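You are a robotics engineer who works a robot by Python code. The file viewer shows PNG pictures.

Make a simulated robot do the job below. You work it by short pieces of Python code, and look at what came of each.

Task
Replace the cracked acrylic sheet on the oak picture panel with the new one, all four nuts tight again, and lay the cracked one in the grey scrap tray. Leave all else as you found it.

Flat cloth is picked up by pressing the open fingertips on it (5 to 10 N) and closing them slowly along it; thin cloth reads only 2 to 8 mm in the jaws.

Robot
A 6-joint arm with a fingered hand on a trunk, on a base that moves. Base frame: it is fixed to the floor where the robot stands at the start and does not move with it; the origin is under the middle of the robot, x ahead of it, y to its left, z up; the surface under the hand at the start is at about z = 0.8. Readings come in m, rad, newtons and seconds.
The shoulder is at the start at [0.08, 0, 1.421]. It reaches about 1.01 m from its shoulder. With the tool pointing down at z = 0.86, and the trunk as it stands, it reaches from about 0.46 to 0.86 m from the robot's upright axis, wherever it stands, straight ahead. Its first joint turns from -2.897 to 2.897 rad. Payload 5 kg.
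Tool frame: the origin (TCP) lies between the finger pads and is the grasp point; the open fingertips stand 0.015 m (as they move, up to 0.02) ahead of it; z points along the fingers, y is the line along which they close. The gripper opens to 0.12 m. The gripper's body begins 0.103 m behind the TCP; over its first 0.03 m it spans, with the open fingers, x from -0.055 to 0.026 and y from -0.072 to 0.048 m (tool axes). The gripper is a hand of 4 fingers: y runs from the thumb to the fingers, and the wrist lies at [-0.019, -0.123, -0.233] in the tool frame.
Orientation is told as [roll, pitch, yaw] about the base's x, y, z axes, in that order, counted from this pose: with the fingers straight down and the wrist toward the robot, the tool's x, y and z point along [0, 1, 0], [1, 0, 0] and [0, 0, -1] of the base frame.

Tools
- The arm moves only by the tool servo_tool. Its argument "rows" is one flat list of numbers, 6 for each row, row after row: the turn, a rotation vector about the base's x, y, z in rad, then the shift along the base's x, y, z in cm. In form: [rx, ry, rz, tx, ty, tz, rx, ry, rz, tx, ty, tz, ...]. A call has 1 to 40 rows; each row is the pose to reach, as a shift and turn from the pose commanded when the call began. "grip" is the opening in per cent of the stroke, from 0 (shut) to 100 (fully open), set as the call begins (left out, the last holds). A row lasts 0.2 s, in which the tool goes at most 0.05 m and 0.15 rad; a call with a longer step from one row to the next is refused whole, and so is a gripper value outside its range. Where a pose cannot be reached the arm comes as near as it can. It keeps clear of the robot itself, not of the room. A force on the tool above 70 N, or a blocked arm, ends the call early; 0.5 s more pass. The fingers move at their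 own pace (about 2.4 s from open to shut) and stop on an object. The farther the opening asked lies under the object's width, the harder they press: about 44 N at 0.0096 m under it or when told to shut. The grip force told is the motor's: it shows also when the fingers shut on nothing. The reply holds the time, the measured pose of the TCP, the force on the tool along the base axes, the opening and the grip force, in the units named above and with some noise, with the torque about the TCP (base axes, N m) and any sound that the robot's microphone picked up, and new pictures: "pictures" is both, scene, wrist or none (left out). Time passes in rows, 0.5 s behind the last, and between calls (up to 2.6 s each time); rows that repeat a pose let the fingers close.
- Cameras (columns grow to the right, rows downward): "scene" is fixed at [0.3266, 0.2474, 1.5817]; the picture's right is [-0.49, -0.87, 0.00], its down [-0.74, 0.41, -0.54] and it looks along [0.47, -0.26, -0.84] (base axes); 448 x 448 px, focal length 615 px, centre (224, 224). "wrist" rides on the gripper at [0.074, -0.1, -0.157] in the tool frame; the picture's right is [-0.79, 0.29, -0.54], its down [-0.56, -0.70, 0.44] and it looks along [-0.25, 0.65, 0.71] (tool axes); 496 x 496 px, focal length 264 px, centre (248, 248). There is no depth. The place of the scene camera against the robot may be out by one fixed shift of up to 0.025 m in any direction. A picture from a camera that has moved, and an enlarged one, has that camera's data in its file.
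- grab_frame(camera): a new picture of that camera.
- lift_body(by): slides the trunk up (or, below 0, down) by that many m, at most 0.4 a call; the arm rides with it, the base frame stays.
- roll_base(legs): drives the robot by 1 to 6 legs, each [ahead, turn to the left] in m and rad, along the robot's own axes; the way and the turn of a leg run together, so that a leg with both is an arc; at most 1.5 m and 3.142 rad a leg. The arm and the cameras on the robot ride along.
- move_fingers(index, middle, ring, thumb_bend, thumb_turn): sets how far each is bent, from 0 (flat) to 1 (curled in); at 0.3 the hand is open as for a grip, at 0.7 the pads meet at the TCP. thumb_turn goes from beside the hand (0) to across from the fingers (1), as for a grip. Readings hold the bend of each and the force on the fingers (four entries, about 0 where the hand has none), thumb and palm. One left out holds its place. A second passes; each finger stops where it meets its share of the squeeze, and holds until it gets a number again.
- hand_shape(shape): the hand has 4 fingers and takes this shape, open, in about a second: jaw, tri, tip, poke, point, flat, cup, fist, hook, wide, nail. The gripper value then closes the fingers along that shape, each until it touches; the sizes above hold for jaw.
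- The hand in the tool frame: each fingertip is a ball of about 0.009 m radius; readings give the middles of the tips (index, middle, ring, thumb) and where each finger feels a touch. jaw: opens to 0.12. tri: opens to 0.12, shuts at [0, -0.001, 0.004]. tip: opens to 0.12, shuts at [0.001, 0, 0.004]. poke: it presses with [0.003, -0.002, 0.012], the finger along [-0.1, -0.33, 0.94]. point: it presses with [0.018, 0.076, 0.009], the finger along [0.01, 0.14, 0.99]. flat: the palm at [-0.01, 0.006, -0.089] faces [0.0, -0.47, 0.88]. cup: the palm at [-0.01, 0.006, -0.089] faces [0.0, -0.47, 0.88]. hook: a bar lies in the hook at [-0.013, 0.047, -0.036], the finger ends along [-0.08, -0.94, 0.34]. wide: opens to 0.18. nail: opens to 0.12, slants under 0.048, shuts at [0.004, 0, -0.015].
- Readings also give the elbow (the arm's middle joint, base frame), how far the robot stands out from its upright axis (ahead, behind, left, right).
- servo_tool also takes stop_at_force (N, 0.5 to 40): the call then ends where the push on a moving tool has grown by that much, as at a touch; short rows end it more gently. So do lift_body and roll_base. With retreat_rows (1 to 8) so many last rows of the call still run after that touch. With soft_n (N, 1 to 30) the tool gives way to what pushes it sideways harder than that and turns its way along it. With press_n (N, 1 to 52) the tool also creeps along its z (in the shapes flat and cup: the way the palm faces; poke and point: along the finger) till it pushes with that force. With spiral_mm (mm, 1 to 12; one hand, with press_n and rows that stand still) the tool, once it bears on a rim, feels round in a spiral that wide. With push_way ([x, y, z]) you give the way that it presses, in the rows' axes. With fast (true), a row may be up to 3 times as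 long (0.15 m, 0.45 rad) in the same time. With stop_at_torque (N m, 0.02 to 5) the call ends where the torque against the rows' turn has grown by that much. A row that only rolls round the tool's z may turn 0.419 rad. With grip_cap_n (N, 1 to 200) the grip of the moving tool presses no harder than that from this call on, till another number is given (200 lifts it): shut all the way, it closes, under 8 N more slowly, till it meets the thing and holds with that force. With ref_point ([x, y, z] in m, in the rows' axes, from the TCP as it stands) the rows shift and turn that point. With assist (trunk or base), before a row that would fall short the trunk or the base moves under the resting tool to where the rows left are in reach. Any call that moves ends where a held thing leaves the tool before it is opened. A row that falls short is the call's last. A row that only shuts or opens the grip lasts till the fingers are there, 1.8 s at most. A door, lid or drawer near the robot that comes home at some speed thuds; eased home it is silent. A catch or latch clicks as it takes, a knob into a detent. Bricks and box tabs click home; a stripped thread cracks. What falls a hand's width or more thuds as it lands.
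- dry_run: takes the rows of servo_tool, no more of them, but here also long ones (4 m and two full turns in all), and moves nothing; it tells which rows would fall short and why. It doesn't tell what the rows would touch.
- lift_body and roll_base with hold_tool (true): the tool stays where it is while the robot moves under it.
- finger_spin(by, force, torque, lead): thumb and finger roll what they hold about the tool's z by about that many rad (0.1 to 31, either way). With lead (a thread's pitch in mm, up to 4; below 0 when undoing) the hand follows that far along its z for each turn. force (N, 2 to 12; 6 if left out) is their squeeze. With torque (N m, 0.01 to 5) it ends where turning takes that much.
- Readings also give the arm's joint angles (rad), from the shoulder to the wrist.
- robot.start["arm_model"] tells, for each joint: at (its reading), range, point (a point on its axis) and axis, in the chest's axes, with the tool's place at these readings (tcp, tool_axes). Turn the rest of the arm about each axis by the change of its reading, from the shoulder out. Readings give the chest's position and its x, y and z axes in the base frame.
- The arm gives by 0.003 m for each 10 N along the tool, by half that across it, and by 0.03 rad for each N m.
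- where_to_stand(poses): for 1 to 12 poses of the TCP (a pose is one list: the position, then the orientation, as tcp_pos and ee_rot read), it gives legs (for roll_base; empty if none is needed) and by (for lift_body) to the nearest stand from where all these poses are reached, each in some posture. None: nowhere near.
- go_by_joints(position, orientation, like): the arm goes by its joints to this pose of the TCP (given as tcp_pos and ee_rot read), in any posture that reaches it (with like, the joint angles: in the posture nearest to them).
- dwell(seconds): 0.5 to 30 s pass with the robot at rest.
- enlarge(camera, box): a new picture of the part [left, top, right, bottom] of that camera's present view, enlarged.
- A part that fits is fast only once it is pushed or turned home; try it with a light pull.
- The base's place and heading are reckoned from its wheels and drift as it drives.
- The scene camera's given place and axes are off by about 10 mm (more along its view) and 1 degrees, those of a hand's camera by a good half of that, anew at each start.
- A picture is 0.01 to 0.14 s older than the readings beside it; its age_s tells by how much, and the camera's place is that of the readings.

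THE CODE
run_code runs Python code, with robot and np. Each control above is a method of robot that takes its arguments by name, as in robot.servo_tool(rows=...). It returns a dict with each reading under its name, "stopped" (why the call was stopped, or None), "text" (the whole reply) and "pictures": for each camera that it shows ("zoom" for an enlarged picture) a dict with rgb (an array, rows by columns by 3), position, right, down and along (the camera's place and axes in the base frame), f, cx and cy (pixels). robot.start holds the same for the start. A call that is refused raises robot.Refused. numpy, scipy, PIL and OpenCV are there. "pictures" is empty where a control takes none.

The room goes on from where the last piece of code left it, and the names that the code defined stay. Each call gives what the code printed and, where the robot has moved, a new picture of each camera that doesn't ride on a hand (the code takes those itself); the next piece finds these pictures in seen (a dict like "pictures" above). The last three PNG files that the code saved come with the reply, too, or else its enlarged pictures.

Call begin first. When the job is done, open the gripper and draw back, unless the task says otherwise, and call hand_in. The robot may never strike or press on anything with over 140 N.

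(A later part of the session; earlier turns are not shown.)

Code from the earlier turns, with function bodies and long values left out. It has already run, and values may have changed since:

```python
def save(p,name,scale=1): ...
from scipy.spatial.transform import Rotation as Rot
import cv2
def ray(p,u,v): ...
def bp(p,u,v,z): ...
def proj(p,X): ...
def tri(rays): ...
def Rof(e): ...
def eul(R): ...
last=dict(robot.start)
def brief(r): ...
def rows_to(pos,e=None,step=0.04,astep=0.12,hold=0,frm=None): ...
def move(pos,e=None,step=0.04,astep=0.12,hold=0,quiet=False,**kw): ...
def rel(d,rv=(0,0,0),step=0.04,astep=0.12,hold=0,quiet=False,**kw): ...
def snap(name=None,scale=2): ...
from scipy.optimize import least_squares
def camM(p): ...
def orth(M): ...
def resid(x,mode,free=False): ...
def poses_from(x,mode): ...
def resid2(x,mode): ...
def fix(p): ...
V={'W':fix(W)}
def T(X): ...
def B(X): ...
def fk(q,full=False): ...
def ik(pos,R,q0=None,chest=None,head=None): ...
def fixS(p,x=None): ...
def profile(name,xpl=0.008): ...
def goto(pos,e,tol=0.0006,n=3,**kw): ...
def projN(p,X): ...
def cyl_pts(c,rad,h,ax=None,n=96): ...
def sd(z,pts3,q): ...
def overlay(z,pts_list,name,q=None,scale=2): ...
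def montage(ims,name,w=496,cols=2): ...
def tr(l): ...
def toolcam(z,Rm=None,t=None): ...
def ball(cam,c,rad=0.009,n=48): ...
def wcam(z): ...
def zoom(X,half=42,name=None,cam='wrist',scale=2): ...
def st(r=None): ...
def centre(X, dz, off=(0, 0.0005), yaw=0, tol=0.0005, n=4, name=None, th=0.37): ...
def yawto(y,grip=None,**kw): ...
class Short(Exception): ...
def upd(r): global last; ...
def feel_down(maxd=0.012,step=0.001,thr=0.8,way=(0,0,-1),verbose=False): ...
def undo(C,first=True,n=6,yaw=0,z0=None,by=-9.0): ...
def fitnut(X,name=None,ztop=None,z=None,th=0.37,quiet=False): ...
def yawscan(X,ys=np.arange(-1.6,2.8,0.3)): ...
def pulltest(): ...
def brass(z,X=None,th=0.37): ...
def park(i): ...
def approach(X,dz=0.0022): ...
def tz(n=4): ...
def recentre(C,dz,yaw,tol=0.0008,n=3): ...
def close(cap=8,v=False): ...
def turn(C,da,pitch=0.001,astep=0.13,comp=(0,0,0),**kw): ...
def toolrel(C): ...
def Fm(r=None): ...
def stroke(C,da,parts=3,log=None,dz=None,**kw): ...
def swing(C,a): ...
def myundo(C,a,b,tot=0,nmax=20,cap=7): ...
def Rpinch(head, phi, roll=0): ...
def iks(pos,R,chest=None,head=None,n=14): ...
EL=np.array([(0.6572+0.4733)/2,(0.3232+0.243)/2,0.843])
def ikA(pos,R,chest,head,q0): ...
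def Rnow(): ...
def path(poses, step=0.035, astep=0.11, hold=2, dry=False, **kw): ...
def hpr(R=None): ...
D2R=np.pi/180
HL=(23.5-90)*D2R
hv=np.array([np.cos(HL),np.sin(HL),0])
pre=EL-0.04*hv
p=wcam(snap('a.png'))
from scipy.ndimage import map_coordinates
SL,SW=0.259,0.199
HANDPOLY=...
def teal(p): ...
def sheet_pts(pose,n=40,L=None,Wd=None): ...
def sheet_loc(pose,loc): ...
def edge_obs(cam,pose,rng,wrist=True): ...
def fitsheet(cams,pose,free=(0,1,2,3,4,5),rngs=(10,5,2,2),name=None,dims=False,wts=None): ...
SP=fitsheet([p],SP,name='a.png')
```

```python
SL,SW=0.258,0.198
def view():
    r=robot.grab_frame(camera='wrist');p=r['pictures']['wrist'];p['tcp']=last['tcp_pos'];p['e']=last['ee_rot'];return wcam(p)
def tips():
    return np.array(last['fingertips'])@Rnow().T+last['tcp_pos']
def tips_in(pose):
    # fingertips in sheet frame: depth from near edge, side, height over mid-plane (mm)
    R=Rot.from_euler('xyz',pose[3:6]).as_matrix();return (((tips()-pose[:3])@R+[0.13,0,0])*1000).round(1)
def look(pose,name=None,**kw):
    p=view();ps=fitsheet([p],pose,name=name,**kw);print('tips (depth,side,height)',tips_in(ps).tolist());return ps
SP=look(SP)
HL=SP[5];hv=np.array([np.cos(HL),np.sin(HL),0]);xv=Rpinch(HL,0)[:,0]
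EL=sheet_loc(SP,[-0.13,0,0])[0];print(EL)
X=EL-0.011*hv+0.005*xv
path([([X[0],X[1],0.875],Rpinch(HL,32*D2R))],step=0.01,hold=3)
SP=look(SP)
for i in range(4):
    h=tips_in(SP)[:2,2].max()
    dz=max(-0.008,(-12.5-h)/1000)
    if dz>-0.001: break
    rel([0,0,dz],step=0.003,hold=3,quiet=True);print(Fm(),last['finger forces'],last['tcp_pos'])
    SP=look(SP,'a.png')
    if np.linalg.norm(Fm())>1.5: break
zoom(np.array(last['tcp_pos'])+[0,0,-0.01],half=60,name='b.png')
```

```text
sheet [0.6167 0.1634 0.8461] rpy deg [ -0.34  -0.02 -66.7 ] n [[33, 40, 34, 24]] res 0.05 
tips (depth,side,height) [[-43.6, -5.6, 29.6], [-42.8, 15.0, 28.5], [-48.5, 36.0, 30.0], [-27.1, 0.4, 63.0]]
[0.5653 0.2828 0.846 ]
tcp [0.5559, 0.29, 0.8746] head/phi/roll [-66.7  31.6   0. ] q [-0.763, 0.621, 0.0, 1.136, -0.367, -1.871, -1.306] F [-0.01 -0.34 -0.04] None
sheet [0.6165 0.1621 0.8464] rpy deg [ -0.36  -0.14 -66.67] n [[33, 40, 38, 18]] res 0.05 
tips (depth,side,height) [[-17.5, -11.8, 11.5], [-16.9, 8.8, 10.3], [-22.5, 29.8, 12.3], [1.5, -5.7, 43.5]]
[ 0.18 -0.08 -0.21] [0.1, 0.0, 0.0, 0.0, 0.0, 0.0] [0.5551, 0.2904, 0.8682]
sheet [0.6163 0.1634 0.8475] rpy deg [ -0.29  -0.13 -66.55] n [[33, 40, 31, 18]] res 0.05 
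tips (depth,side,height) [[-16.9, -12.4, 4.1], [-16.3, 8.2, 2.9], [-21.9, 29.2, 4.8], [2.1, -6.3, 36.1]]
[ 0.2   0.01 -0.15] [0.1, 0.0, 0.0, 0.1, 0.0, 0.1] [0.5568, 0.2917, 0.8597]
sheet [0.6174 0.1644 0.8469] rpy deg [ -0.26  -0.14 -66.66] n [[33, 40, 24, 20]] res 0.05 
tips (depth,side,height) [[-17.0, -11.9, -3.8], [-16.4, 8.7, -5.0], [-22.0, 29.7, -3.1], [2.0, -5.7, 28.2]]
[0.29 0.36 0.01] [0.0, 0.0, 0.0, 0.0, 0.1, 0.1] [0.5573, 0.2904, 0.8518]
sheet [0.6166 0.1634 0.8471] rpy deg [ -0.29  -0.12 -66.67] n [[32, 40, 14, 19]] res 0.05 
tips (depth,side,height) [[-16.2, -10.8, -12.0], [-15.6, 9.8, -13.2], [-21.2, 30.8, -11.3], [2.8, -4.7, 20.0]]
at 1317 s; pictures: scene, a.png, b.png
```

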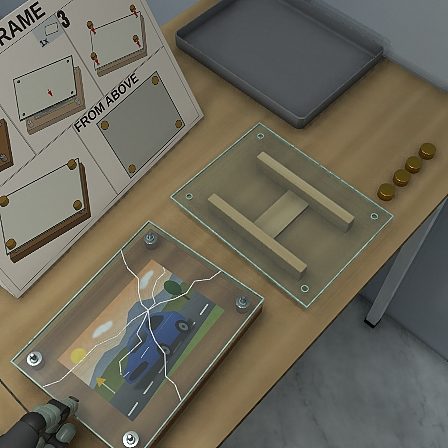

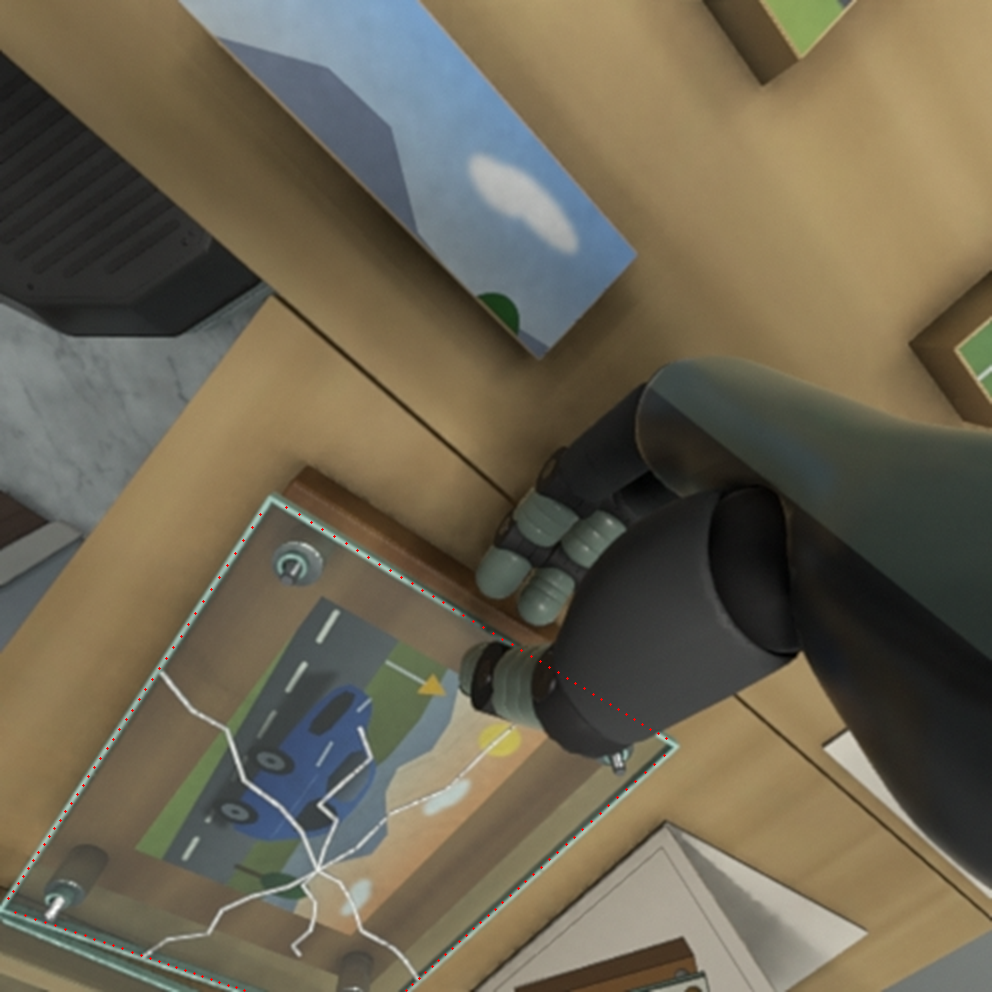

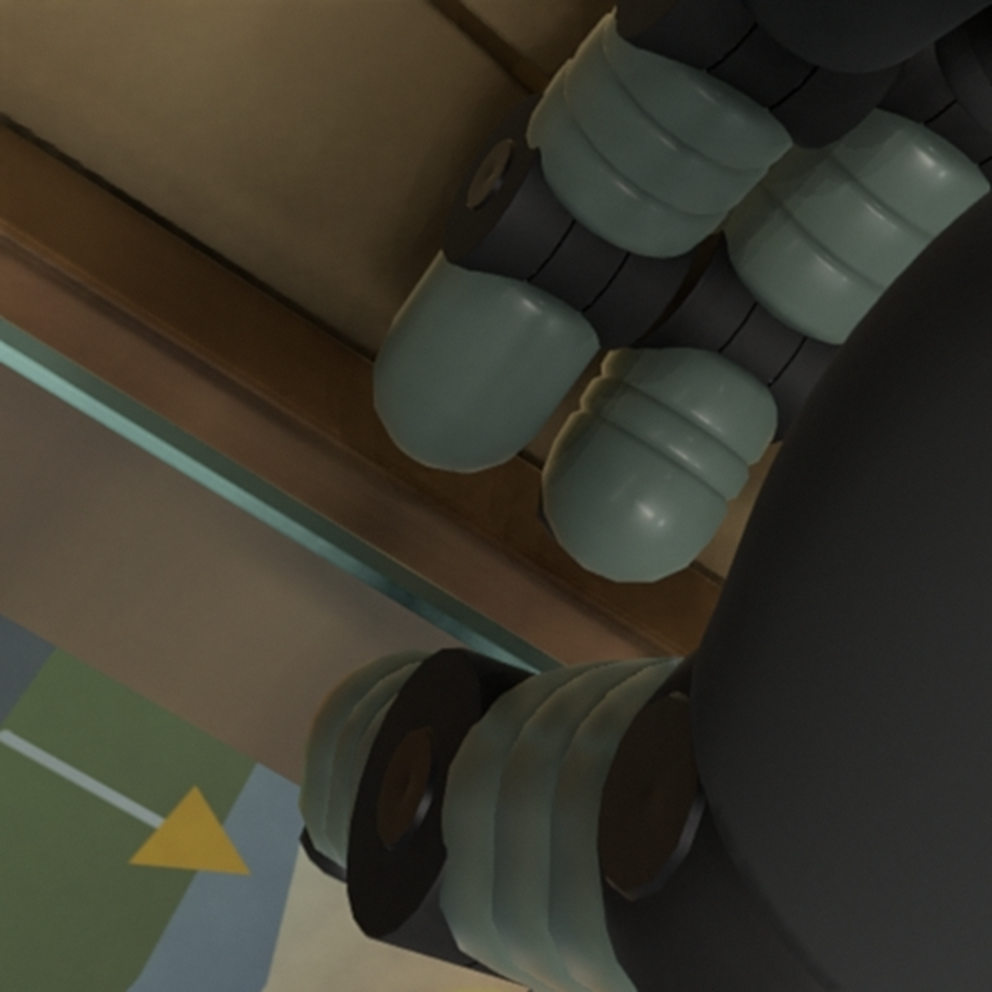

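```python
def step(df,dz,name=None,dphi=0,**kw):
    rv=np.zeros(3)
    if dphi: rv=-Rpinch(np.radians(hpr()[0]),0)[:,0]*dphi*D2R
    rel(hv*df+[0,0,dz],rv,step=0.003,astep=0.04,hold=3,quiet=True,**kw)
    f=Fm();print('F along %.1f side %.1f z %.1f'%(f@hv,f@xv,f[2]),last['finger forces'],last['tcp_pos'],hpr(),last['joint angles'][3],last['joint angles'][5])
    return f
f=step(0.009,0)
for i in range(3):
    f=step(0.002,0)
    if np.linalg.norm(f)>1.2: break
SP=look(SP)
f=step(0.0,0.004);SP=look(SP)
f=step(0.003,0.003);SP=look(SP,'a.png')
zoom(np.array(last['tcp_pos'])+[0,0,-0.01],half=60,name='b.png')
```

```text
F along 0.2 side -0.2 z 0.5 [0.0, 0.1, 0.0, 0.0, 0.0, 0.1] [0.5604, 0.2828, 0.8514] [-66.7  31.6   0. ] 1.084 -1.806
F along 0.0 side -0.1 z -0.1 [0.1, 0.1, 0.0, 0.0, 0.0, 0.0] [0.5626, 0.2805, 0.8504] [-66.5  31.6   0.1] 1.084 -1.805
F along 0.2 side -0.1 z 0.1 [0.1, 0.0, 0.1, 0.0, 0.1, 0.0] [0.5632, 0.2792, 0.8522] [-66.6  31.6   0.1] 1.091 -1.808
F along 0.1 side 0.1 z -0.1 [0.0, 0.1, 0.2, 0.0, 0.0, 0.1] [0.5616, 0.2763, 0.8513] [-66.7  31.6   0. ] 1.098 -1.81
sheet [0.6163 0.1622 0.8469] rpy deg [ -0.26  -0.15 -66.66] n [[34, 40, 22, 14]] res 0.04 
tips (depth,side,height) [[-1.9, -11.6, -13.2], [-1.9, 8.8, -13.5], [-7.5, 29.8, -11.5], [16.5, -5.5, 19.7]]
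F along -0.1 side -0.1 z -1.1 [0.6, 0.6, 0.0, 0.1, 0.0, 0.0] [0.5626, 0.2773, 0.8557] [-66.7  31.6   0. ] 1.108 -1.82
sheet [0.6174 0.1631 0.8485] rpy deg [ -0.25   0.43 -66.68] n [[35, 40, 27, 14]] res 0.05 
tips (depth,side,height) [[-2.9, -13.5, -12.5], [-1.9, 9.2, -13.1], [-7.5, 29.7, -10.1], [16.2, -5.6, 21.4]]
F along -0.9 side -0.2 z -1.7 [0.9, 0.8, 0.0, 0.1, 0.0, 0.0] [0.5627, 0.2746, 0.858] [-66.5  31.7   0.1] 1.124 -1.829
sheet [0.6174 0.1615 0.8492] rpy deg [ -0.28   1.25 -66.65] n [[36, 40, 27, 14]] res 0.06 
tips (depth,side,height) [[-0.6, -13.0, -11.4], [-1.6, 8.6, -13.5], [-6.5, 29.5, -10.4], [16.9, -5.9, 21.4]]
at 1323 s; pictures: scene, a.png, b.png
```

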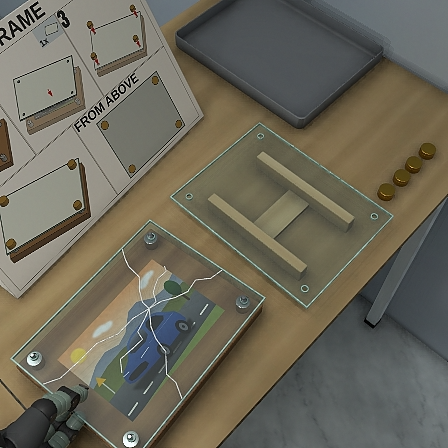

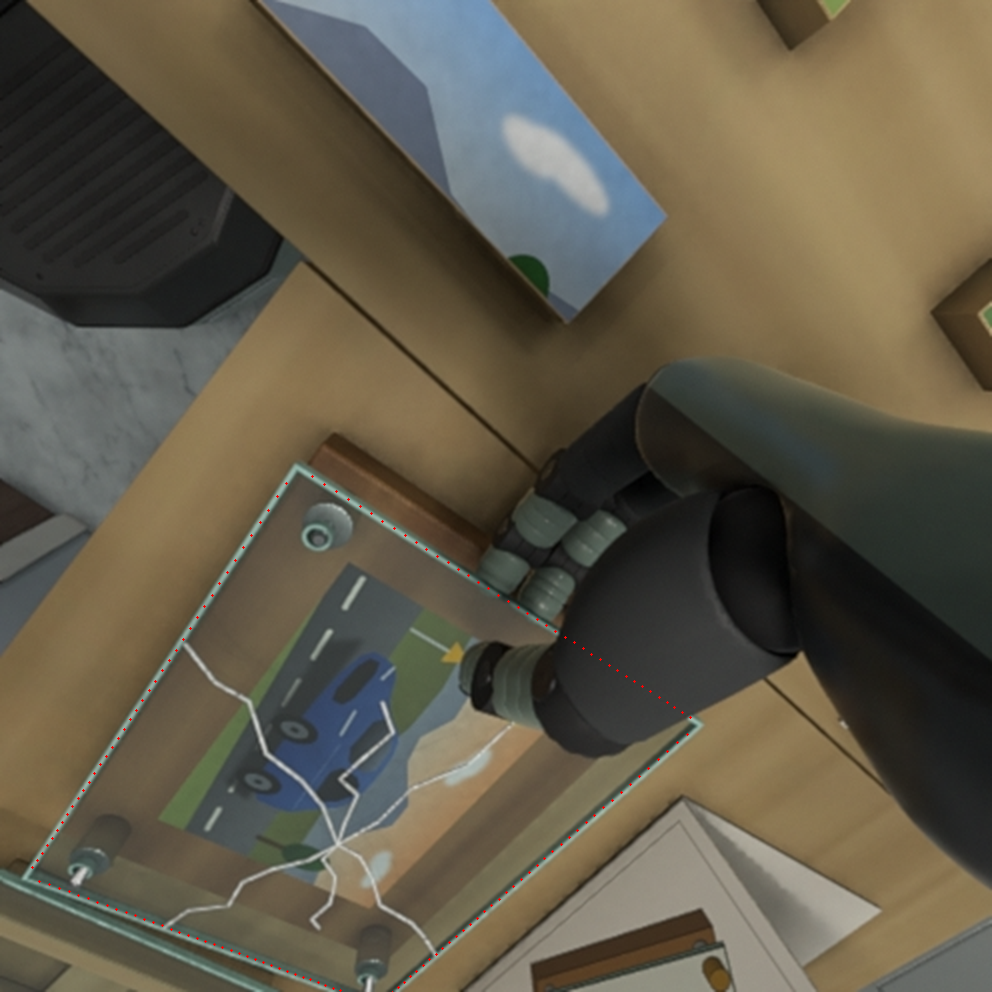

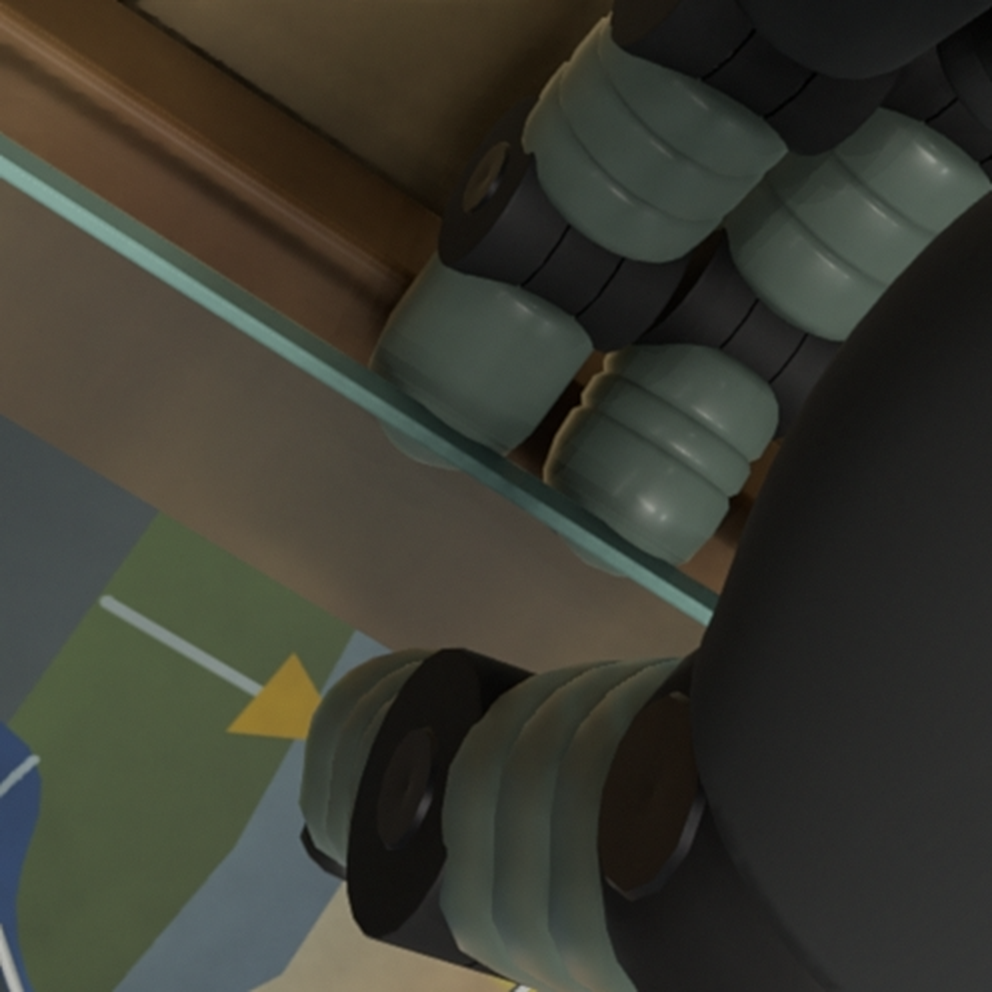

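```python
for i in range(6):
    f=step(0.006,0.003,dphi=-2);SP=look(SP,'a.png')
    if abs(f@hv)>3.5 or abs(f[2])>3.5: break
zoom(np.array(last['tcp_pos'])+[0,0,-0.01],half=60,name='b.png')
```

```text
F along -0.1 side -0.3 z -1.1 [0.0, 0.1, 1.0, 0.0, 0.1, 0.0] [0.5647, 0.2684, 0.8615] [-66.8  29.8  -0.3] 1.117 -1.838
sheet [0.617  0.1616 0.8518] rpy deg [ -0.36   2.16 -66.75] n [[39, 40, 35, 13]] res 0.04 
tips (depth,side,height) [[5.9, -14.3, -14.2], [6.5, 8.3, -13.1], [2.0, 30.1, -11.6], [22.8, -6.3, 21.1]]
F along -0.3 side -0.0 z -1.3 [0.0, 0.2, 1.1, 0.1, 0.1, 0.0] [0.5679, 0.2634, 0.8654] [-66.4  27.7  -0.1] 1.107 -1.838
sheet [0.6176 0.1615 0.8537] rpy deg [ -0.28   3.22 -66.61] n [[37, 40, 35, 13]] res 0.05 
tips (depth,side,height) [[12.3, -13.6, -14.3], [12.8, 9.0, -13.2], [8.1, 30.8, -11.9], [27.2, -5.6, 21.9]]
F along -0.9 side -0.1 z -1.0 [0.0, 0.3, 1.0, 0.0, 0.0, 0.1] [0.5701, 0.2574, 0.8687] [-66.4  25.7  -0. ] 1.101 -1.841
sheet [0.6169 0.1613 0.8554] rpy deg [ -0.34   4.06 -66.75] n [[36, 40, 34, 13]] res 0.04 
tips (depth,side,height) [[19.5, -13.4, -14.2], [19.9, 9.2, -13.0], [15.2, 30.9, -11.9], [32.6, -5.5, 22.7]]
F along -0.4 side -0.3 z -1.3 [0.1, 0.2, 1.1, 0.0, 0.1, 0.1] [0.5741, 0.2528, 0.8716] [-66.4  23.7  -0.2] 1.091 -1.843
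sheet [0.6188 0.1628 0.8575] rpy deg [ -0.33   4.73 -66.69] n [[34, 40, 36, 12]] res 0.05 
tips (depth,side,height) [[26.8, -13.8, -14.2], [25.9, 8.4, -14.7], [22.5, 29.6, -11.8], [38.1, -5.9, 23.3]]
F along -1.4 side 0.1 z -1.4 [0.1, 0.3, 0.7, 0.1, 0.0, 0.0] [0.5759, 0.2466, 0.8738] [-66.9  22.   -0.1] 1.073 -1.841
sheet [0.6174 0.1617 0.8585] rpy deg [ -0.36   5.5  -66.72] n [[28, 40, 34, 12]] res 0.04 
tips (depth,side,height) [[33.4, -12.9, -13.8], [32.6, 9.3, -14.3], [29.3, 30.6, -11.6], [43.1, -5.1, 24.1]]
F along -0.6 side -0.2 z -1.4 [0.2, 0.6, 0.8, 0.1, 0.1, 0.0] [0.5783, 0.2417, 0.8757] [-66.9  19.8  -0.2] 1.058 -1.841
sheet [0.6175 0.1621 0.8595] rpy deg [ -0.35   6.51 -66.79] n [[24, 40, 33, 12]] res 0.05 
tips (depth,side,height) [[40.1, -13.0, -14.0], [40.4, 9.4, -12.1], [35.5, 31.0, -12.9], [47.7, -5.1, 24.4]]
at 1333 s; pictures: scene, a.png, b.png
```

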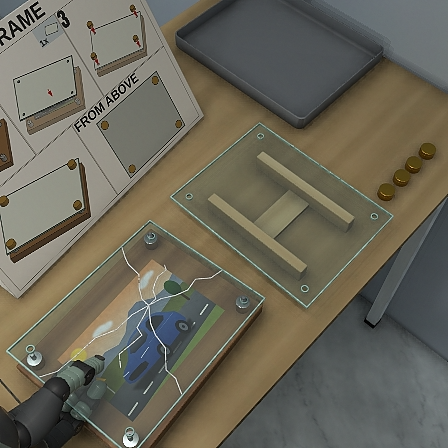

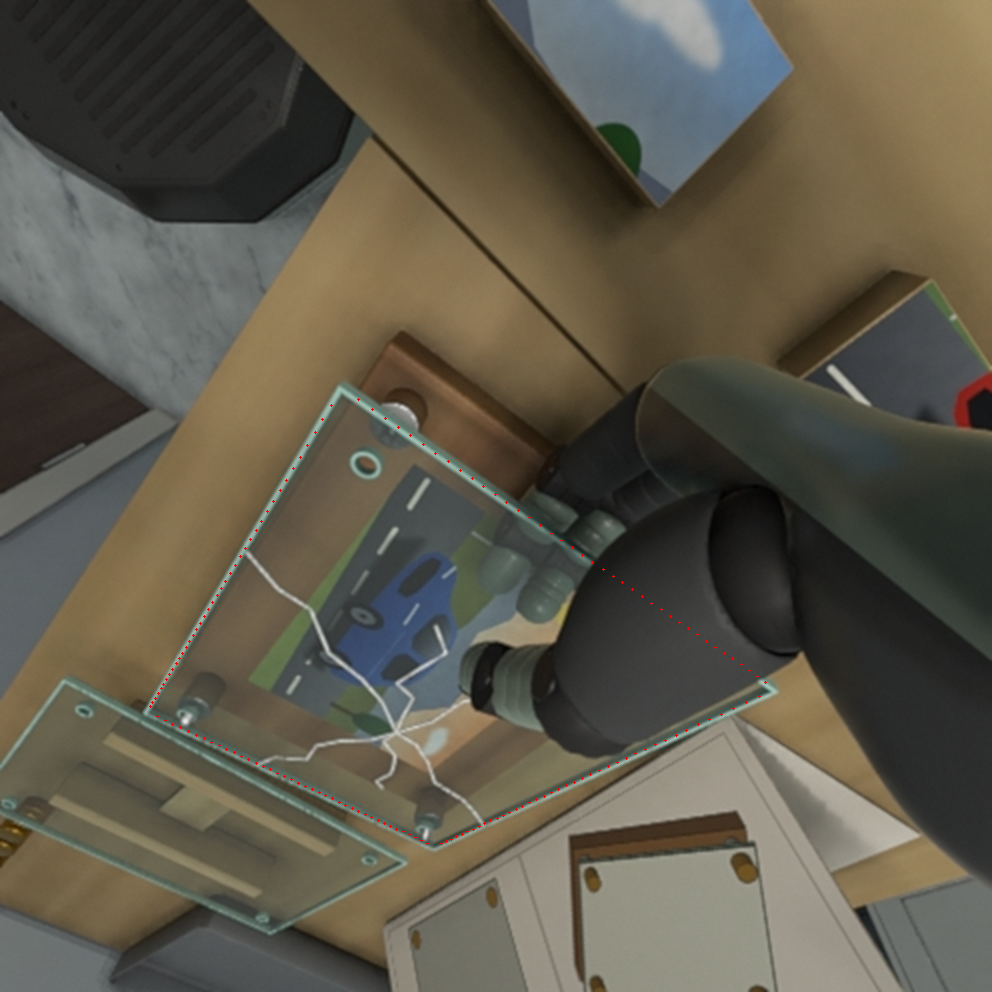

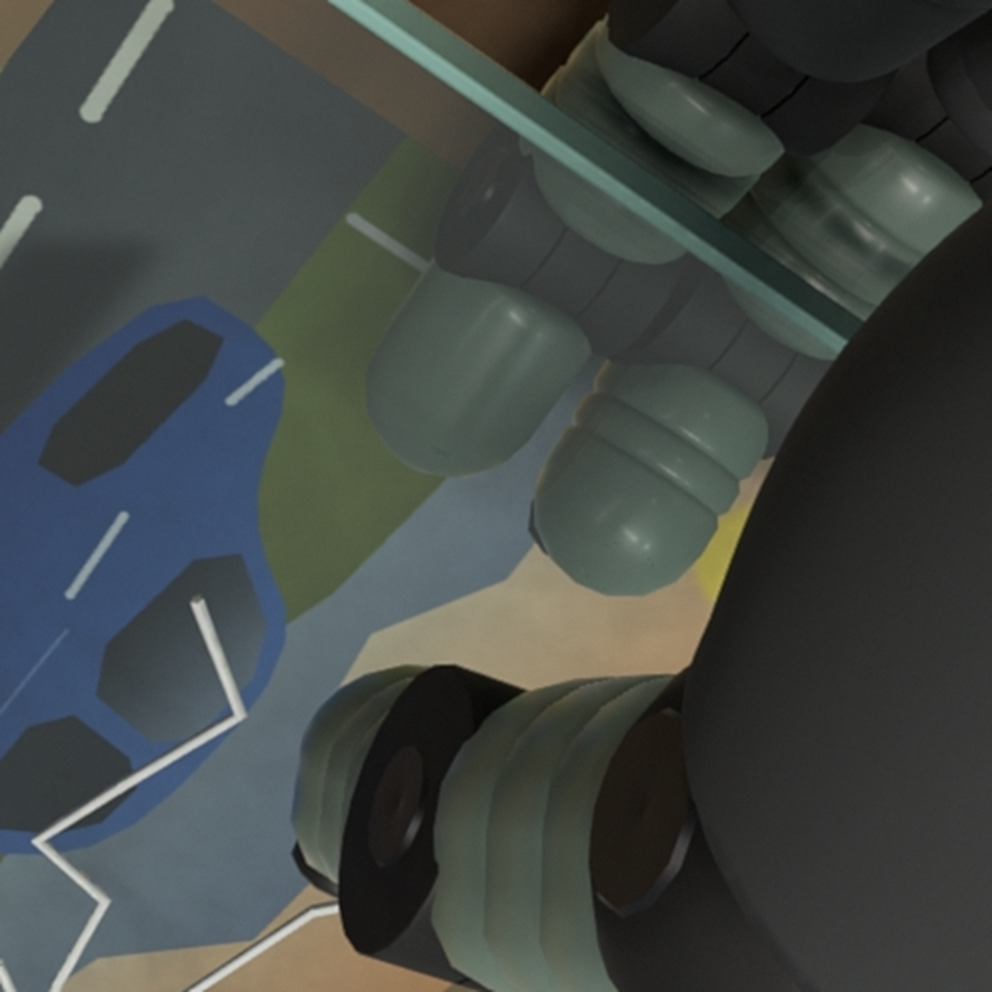

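```python
for i in range(3):
    f=step(0.0055,0.0055,dphi=-4);SP=look(SP)
    if abs(f@hv)>3.5 or abs(f[2])>3.5: break
r=rel([0,0,-0.007],step=0.002,hold=5,grip=0,grip_cap_n=25,quiet=True);st()
SP=look(SP,'a.png');print(hpr())
zoom(np.array(last['tcp_pos'])+[0,0,-0.0],half=60,name='b.png')
```

```text
F along -0.7 side -0.1 z -1.6 [0.2, 0.5, 0.6, 0.0, 0.0, 0.1] [0.5791, 0.2358, 0.8811] [-66.8  15.9  -0.3] 1.026 -1.843
sheet [0.6171 0.1608 0.8628] rpy deg [ -0.34   8.06 -66.76] n [[24, 40, 32, 11]] res 0.05 
tips (depth,side,height) [[46.2, -13.7, -13.7], [46.0, 10.3, -13.0], [41.5, 30.3, -13.1], [50.1, -5.8, 25.3]]
F along -0.8 side -0.1 z -1.5 [0.6, 0.8, 0.1, 0.0, 0.1, 0.0] [0.5834, 0.2309, 0.8874] [-66.7  12.   -0.1] 0.991 -1.841
sheet [0.6189 0.1612 0.8671] rpy deg [ -0.29  10.19 -66.77] n [[21, 40, 29, 12]] res 0.05 
tips (depth,side,height) [[54.5, -12.8, -12.6], [54.2, 9.4, -12.6], [49.0, 28.9, -12.5], [53.3, -5.6, 25.7]]
F along -1.0 side 0.1 z -1.5 [0.6, 0.9, 0.1, 0.1, 0.0, 0.1] [0.5851, 0.2262, 0.893] [-66.8   8.1  -0. ] 0.949 -1.84
sheet [0.6191 0.1604 0.8713] rpy deg [ -0.15  12.36 -66.83] n [[13, 39, 29, 11]] res 0.08 
tips (depth,side,height) [[60.5, -13.5, -12.7], [59.1, 8.5, -12.8], [54.6, 28.6, -13.3], [54.8, -5.9, 25.2]]
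t 1339.3 tcp [0.584, 0.225, 0.8874] [0.014, 1.429, 1.99] F [-0.3, -0.19, -0.35] T [0.06, 0.09, 0.02] w 0.0118 g 24.9 ff [11.1, 4.4, 2.1, 0.0, 16.1, 0.1] tips [0.0066, 0.016, 0.0036] [-0.0002, -0.0012, 0.0001] stopped None
    touch : [[0.0081, 0.0104, 0.0038], [-0.0141, 0.0107, 0.0042], [-0.036, 0.0091, -0.0005], [0.0006, 0.0061, 0.0002]]
sheet [0.6175 0.1604 0.8692] rpy deg [  0.6   10.07 -66.96] n [[22, 40, 21, 13]] res 0.06 
tips (depth,side,height) [[59.5, -12.3, -10.5], [59.9, 8.3, -11.4], [56.0, 29.5, -10.4], [55.4, -5.3, 6.5]]
[-66.8   8.1  -0.1]
at 1339 s; pictures: scene, a.png, b.png
```

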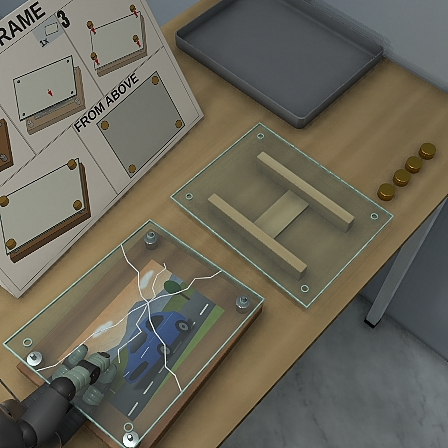

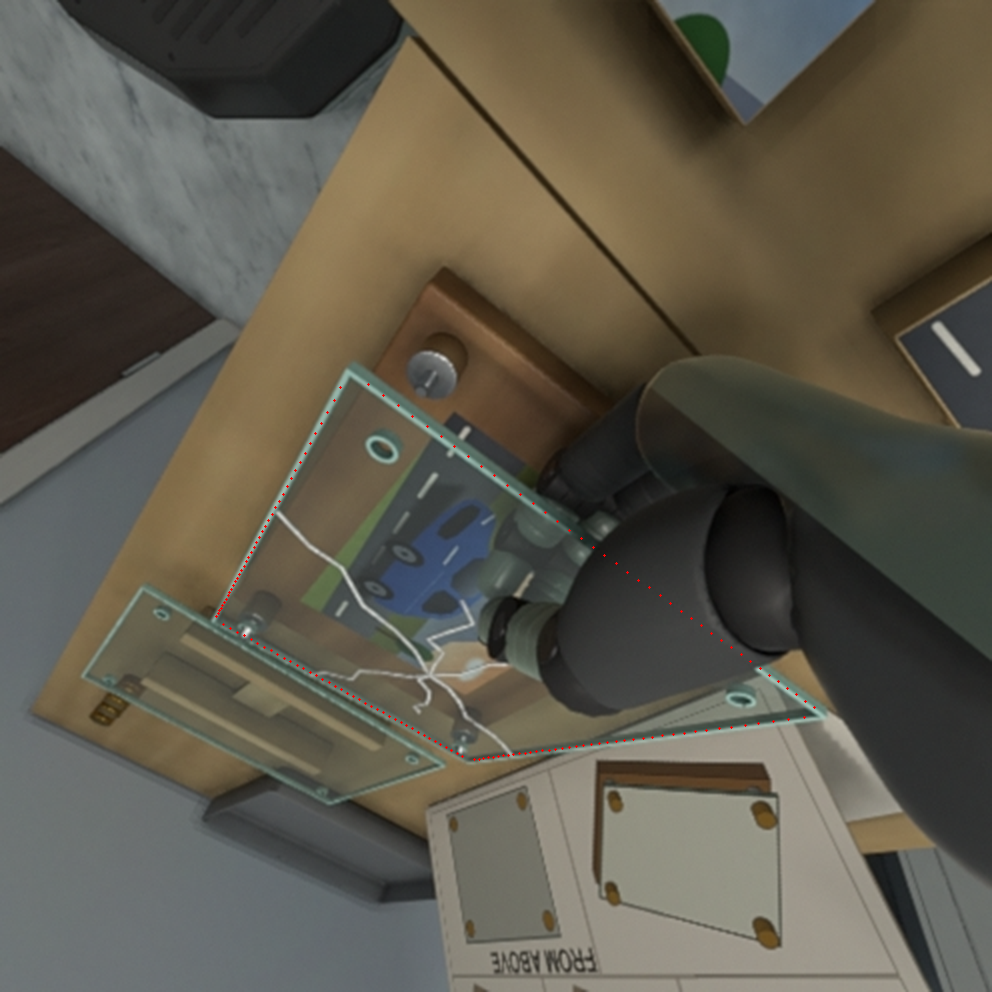

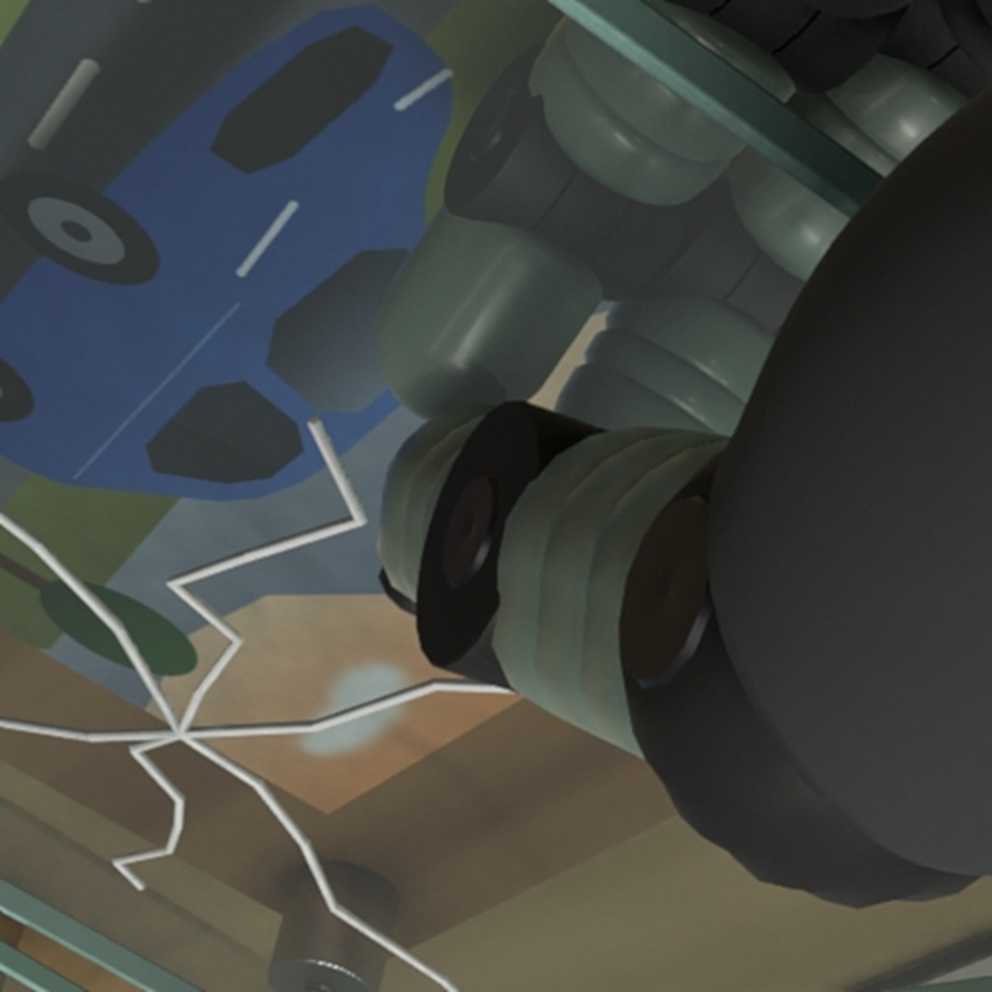

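```python
def farz(ps): return sheet_loc(ps,[[0.11,-0.08,-0.002],[0.11,0.08,-0.002]])[:,2]
rel([0,0,0],hold=5,grip_cap_n=35,quiet=True);st()
for i in range(5):
    f=step(0,0.005);SP=look(SP,'a.png');print('far holes z',farz(SP),last['wrist_torque'])
    if abs(f@hv)>3.5 or abs(f[2])>4.5: break
st()
```

```text
t 1340.8 tcp [0.584, 0.2252, 0.8875] [0.014, 1.429, 1.988] F [-0.2, 0.06, 0.06] T [0.02, 0.08, -0.04] w 0.0093 g 35.0 ff [17.2, 6.9, 2.6, 0.0, 24.9, 0.0] tips [0.0053, 0.0159, 0.0033] [-0.0002, -0.0012, 0.0001] stopped None
    touch : [[0.007, 0.0119, 0.0045], [-0.0141, 0.009, 0.0026], [-0.0349, 0.0081, -0.0003], [0.0003, 0.0064, -0.0002]]
F along -0.0 side 0.0 z -2.0 [17.8, 7.0, 2.8, 0.1, 25.8, 0.1] [0.5847, 0.2265, 0.8899] [-66.9   8.2  -0.1] 0.941 -1.834
sheet [0.6188 0.1632 0.8738] rpy deg [  3.68   9.59 -66.7 ] n [[29, 39, 32, 15]] res 0.09 
tips (depth,side,height) [[60.3, -12.4, -11.1], [60.6, 8.3, -13.3], [58.0, 29.6, -12.2], [56.7, -5.7, 5.6]]
far holes z [0.8484 0.8585] [0.04, 0.09, -0.04]
F along 0.5 side 0.3 z -2.4 [18.6, 6.8, 2.9, 0.0, 26.3, 0.1] [0.5844, 0.2248, 0.8967] [-66.8   7.9  -0.2] 0.955 -1.847
sheet [0.6184 0.1608 0.878 ] rpy deg [  4.5   11.32 -66.44] n [[28, 39, 30, 15]] res 0.15 
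tips (depth,side,height) [[60.3, -13.4, -11.0], [59.7, 8.6, -11.5], [55.3, 29.5, -11.7], [56.9, -6.0, 5.8]]
far holes z [0.8483 0.8606] [0.15, 0.11, -0.04]
F along 0.8 side 0.6 z -2.4 [19.3, 6.8, 2.7, 0.0, 26.6, 0.0] [0.5853, 0.2243, 0.9016] [-66.8   7.9  -0.2] 0.972 -1.859
sheet [0.6191 0.1603 0.8807] rpy deg [  4.82  12.72 -66.3 ] n [[24, 39, 26, 12]] res 0.14 
tips (depth,side,height) [[59.4, -14.4, -9.3], [59.4, 7.8, -11.6], [55.9, 30.3, -11.2], [56.4, -5.6, 6.3]]
far holes z [0.8479 0.861 ] [0.12, 0.11, -0.05]
F along 3.9 side 2.1 z -2.9 [17.9, 6.5, 2.8, 0.1, 25.3, 0.0] [0.5847, 0.2242, 0.9049] [-66.7   7.8  -0.2] 0.995 -1.871
sheet [0.6185 0.161  0.8815] rpy deg [  3.81  14.89 -65.86] n [[19, 40, 11, 12]] res 0.05 
tips (depth,side,height) [[59.8, -14.1, -9.6], [60.0, 8.2, -11.5], [56.5, 30.7, -10.8], [55.1, -5.5, 6.7]]
far holes z [0.8462 0.8564] [0.08, 0.08, 0.02]
t 1345.6 tcp [0.5847, 0.2242, 0.9049] [0.023, 1.434, 2.001] F [-0.41, -4.47, -2.89] T [0.08, 0.08, 0.02] w 0.0085 g 35.1 ff [17.9, 6.5, 2.8, 0.1, 25.3, 0.0] tips [0.0083, 0.0153, 0.0032] [0.0009, -0.002, 0.0005] stopped None
    touch : [[0.0085, 0.0099, 0.004], [-0.0142, 0.0094, 0.004], [-0.0341, 0.0063, -0.0003], [-0.0004, 0.0051, -0.0006]]
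at 1346 s; pictures: scene, a.png
```

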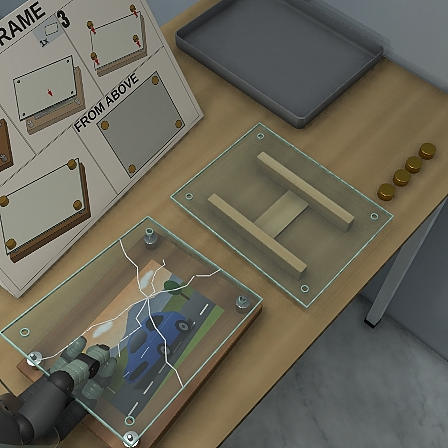

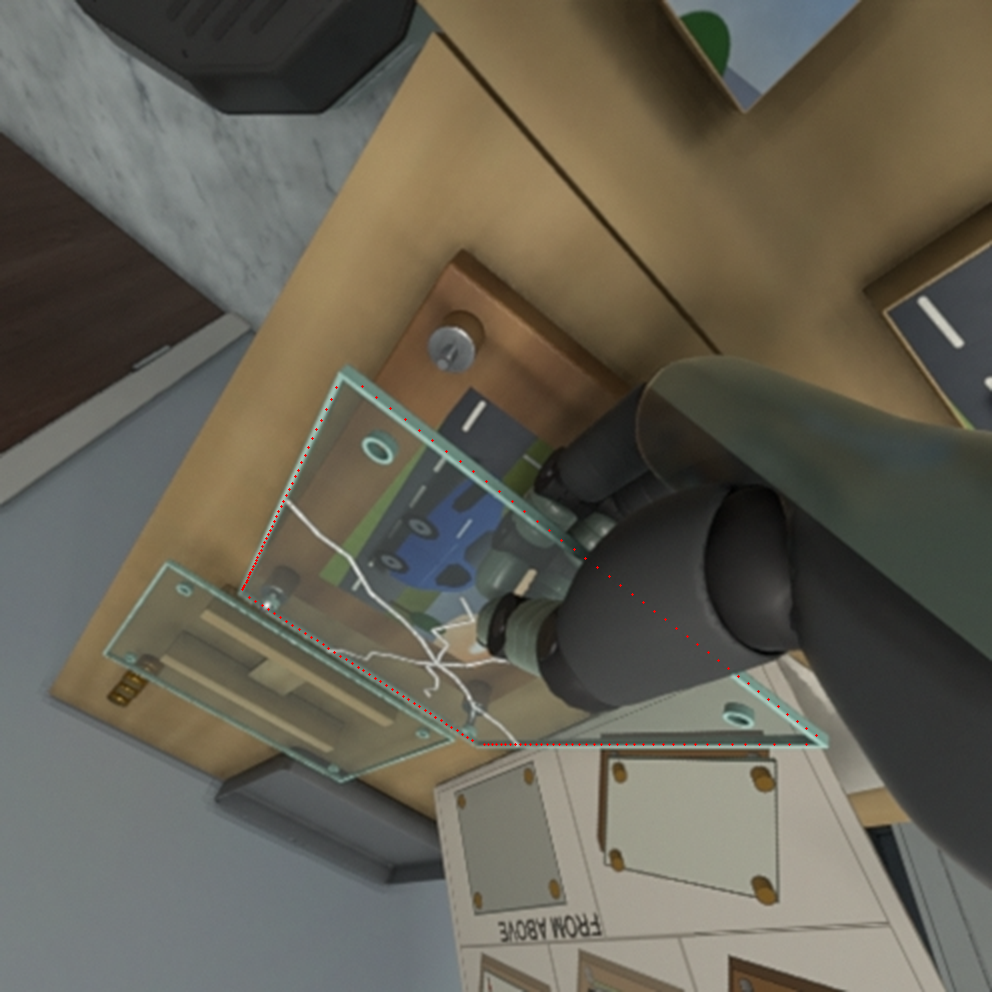

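```python
def relax(extra=(0,0,0),rv=(0,0,0),gain=0.0007,lim=0.003):
    f=Fm();c=np.r_[np.clip(gain*f[:2],-lim,lim),0]
    rel(c+np.array(extra),rv,step=0.003,astep=0.03,hold=3,quiet=True)
    f=Fm();print('F along %.1f side %.1f z %.1f'%(f@hv,f@xv,f[2]),last['wrist_torque'],last['tcp_pos'],hpr(),last['joint angles'][3],last['joint angles'][5])
    return f
relax();SP=look(SP);print(farz(SP))
relax(rv=-hv*3*D2R);SP=look(SP);print(farz(SP))
for i in range(3):
    f=relax(extra=[0,0,0.003],rv=xv*1.5*D2R);SP=look(SP,'a.png');print(farz(SP))
    if np.linalg.norm(f[:2])>3.5 or abs(f[2])>4.5: break
```

```text
F along -0.0 side -0.3 z -2.0 [0.13, 0.09, 0.0] [0.5834, 0.2234, 0.9061] [-66.6   7.9  -0.2] 1.005 -1.873
sheet [0.6172 0.1606 0.8824] rpy deg [  3.65  15.21 -65.91] n [[18, 39, 15, 12]] res 0.09 
tips (depth,side,height) [[60.1, -14.2, -9.7], [60.3, 8.1, -11.5], [56.8, 30.6, -10.8], [55.4, -5.7, 6.6]]
[0.8467 0.8565]
F along 0.8 side -0.6 z -2.4 [0.09, 0.07, -0.02] [0.5838, 0.2232, 0.9063] [-66.8   8.   -3. ] 0.96 -1.887
sheet [0.6169 0.1607 0.8816] rpy deg [  1.1   16.07 -66.2 ] n [[15, 39, 35, 14]] res 0.11 
tips (depth,side,height) [[60.5, -14.3, -9.8], [60.8, 8.0, -11.7], [57.3, 30.5, -11.2], [55.6, -5.7, 6.4]]
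[0.8477 0.8507]
F along 0.7 side -0.2 z -2.4 [0.15, 0.04, 0.01] [0.5842, 0.2211, 0.9094] [-66.9   6.3  -3.3] 0.935 -1.888
sheet [0.6168 0.1587 0.8834] rpy deg [  0.51  17.19 -66.46] n [[10, 39, 28, 13]] res 0.06 
tips (depth,side,height) [[61.0, -14.2, -9.7], [61.3, 8.1, -11.6], [57.7, 29.5, -10.7], [55.3, -5.7, 6.2]]
[0.8483 0.8497]
F along 0.1 side 0.1 z -2.3 [0.2, 0.06, 0.03] [0.5859, 0.2218, 0.9127] [-67.    4.9  -2.9] 0.92 -1.885
sheet [0.6184 0.1588 0.8859] rpy deg [  0.53  17.56 -66.73] n [[9, 39, 23, 13]] res 0.05 
tips (depth,side,height) [[60.9, -14.1, -9.5], [61.1, 8.3, -11.2], [56.8, 30.6, -11.5], [54.4, -5.3, 7.1]]
[0.8501 0.8515]
F along -0.1 side -0.4 z -2.2 [0.18, 0.08, 0.02] [0.5853, 0.2212, 0.915] [-66.8   3.5  -3.2] 0.902 -1.887
sheet [0.6182 0.1584 0.8897] rpy deg [  0.14  16.84 -66.4 ] n [[9, 37, 26, 13]] res 0.09 
tips (depth,side,height) [[61.4, -14.2, -10.0], [61.7, 8.2, -11.6], [57.5, 30.6, -11.9], [54.8, -5.4, 6.6]]
[0.8557 0.8561]
at 1351 s; pictures: scene, a.png
```

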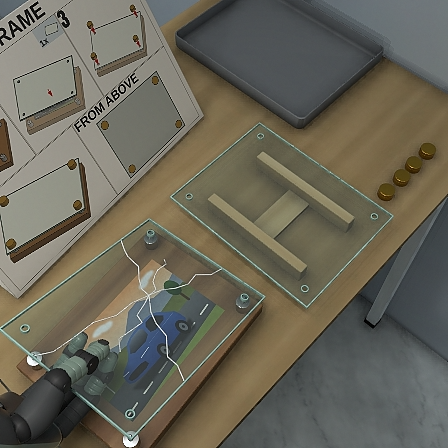

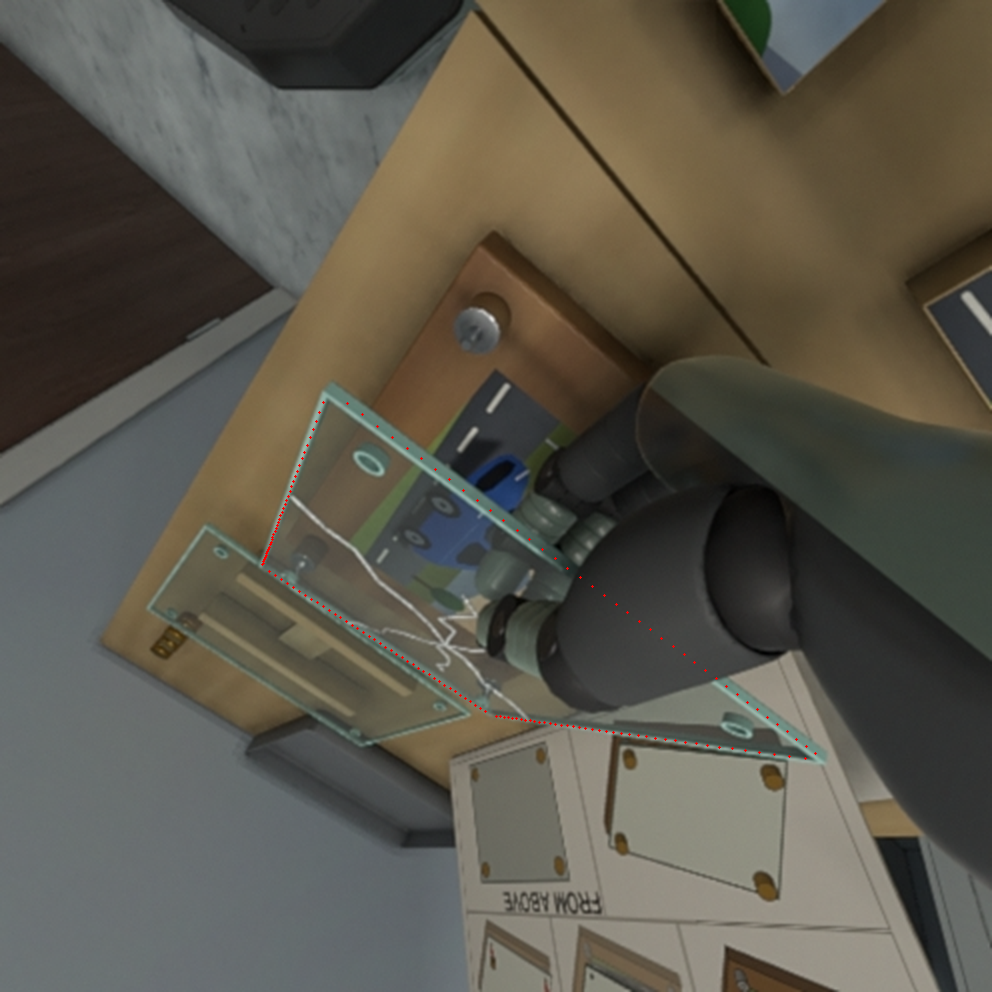

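```python
def rel_pose(ps):
    R=Rot.from_euler('xyz',ps[3:6]).as_matrix();Rt=Rnow()
    return Rt.T@(ps[:3]-np.array(last['tcp_pos'])),Rt.T@R
def pred(G=None,pos=None,R=None):
    G=GR if G is None else G;R=Rnow() if R is None else R;pos=np.array(last['tcp_pos'] if pos is None else pos)
    return np.r_[pos+R@G[0],Rot.from_matrix(R@G[1]).as_euler('xyz')]
def held(name=None):
    global GR,SP
    SP=look(pred(),name);G=rel_pose(SP)
    print(' slip mm',((G[0]-GR[0])*1000).round(1),'deg',np.degrees(Rot.from_matrix(G[1]@GR[1].T).as_rotvec()).round(1),'ff',last['finger forces']);GR=G
GR=rel_pose(SP)
upd(robot.lift_body(by=0.015));upd(robot.dwell(seconds=0.6));st();held()
upd(robot.lift_body(by=0.04));upd(robot.dwell(seconds=3));st();held('a.png')
print(GR, last['joint angles'], last['chest position'])
```

```text
t 1352.7 tcp [0.5859, 0.2228, 0.9293] [0.738, 1.489, 2.712] F [0.22, 0.05, -2.38] T [0.14, 0.09, -0.01] w 0.0085 g 35.3 ff [19.3, 7.0, 2.8, 0.1, 26.8, 0.0] tips [0.0086, 0.0159, 0.003] [0.0006, -0.0028, 0.0005] stopped None
    touch : [[0.0083, 0.0101, 0.0051], [-0.0137, 0.0098, 0.0053], [-0.035, 0.0067, 0.0012], [-0.0003, 0.0035, 0.0001]]
sheet [0.6175 0.16   0.9031] rpy deg [ -0.28  17.4  -67.34] n [[1, 36, 20, 13]] res 0.11 
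tips (depth,side,height) [[61.9, -14.4, -10.2], [62.1, 8.3, -11.2], [57.6, 30.7, -11.4], [55.1, -5.4, 6.9]]
 slip mm [ 0.8  1.1 -0.6] deg [-0.6  0.6 -0.4] ff [19.3, 7.0, 2.8, 0.1, 26.8, 0.0]
t 1356.9 tcp [0.5864, 0.2224, 0.9703] [0.736, 1.487, 2.713] F [0.13, -0.21, -2.5] T [0.2, 0.1, 0.0] w 0.0086 g 34.8 ff [19.7, 7.0, 2.7, 0.1, 27.1, 0.0] tips [0.0086, 0.0159, 0.003] [0.0006, -0.0028, 0.0005] stopped None
    touch : [[0.0073, 0.0104, 0.0043], [-0.0139, 0.0087, 0.005], [-0.0353, 0.0072, 0.0013], [0.0005, 0.0036, 0.0]]
sheet [0.6182 0.1594 0.9442] rpy deg [ -0.27  17.28 -67.16] n [[2, 38, 32, 13]] res 0.05 
tips (depth,side,height) [[61.6, -14.3, -10.3], [61.8, 8.4, -11.2], [57.3, 30.7, -11.5], [54.8, -5.4, 6.9]]
 slip mm [ 0.  -0.2  0.3] deg [0.2 0.  0.1] ff [19.7, 7.0, 2.7, 0.1, 27.1, 0.0]
(array([-0.0057,  0.0214,  0.0719]), array([[-0.0078, -0.9986,  0.0517],
       [ 0.2372, -0.0521, -0.9701],
       [ 0.9714,  0.0047,  0.2373]])) [-0.784, 0.668, 0.0, 0.904, -0.819, -1.89, -1.36] [-0.0, -0.0006, 1.4401]
at 1357 s; pictures: scene, a.png
```

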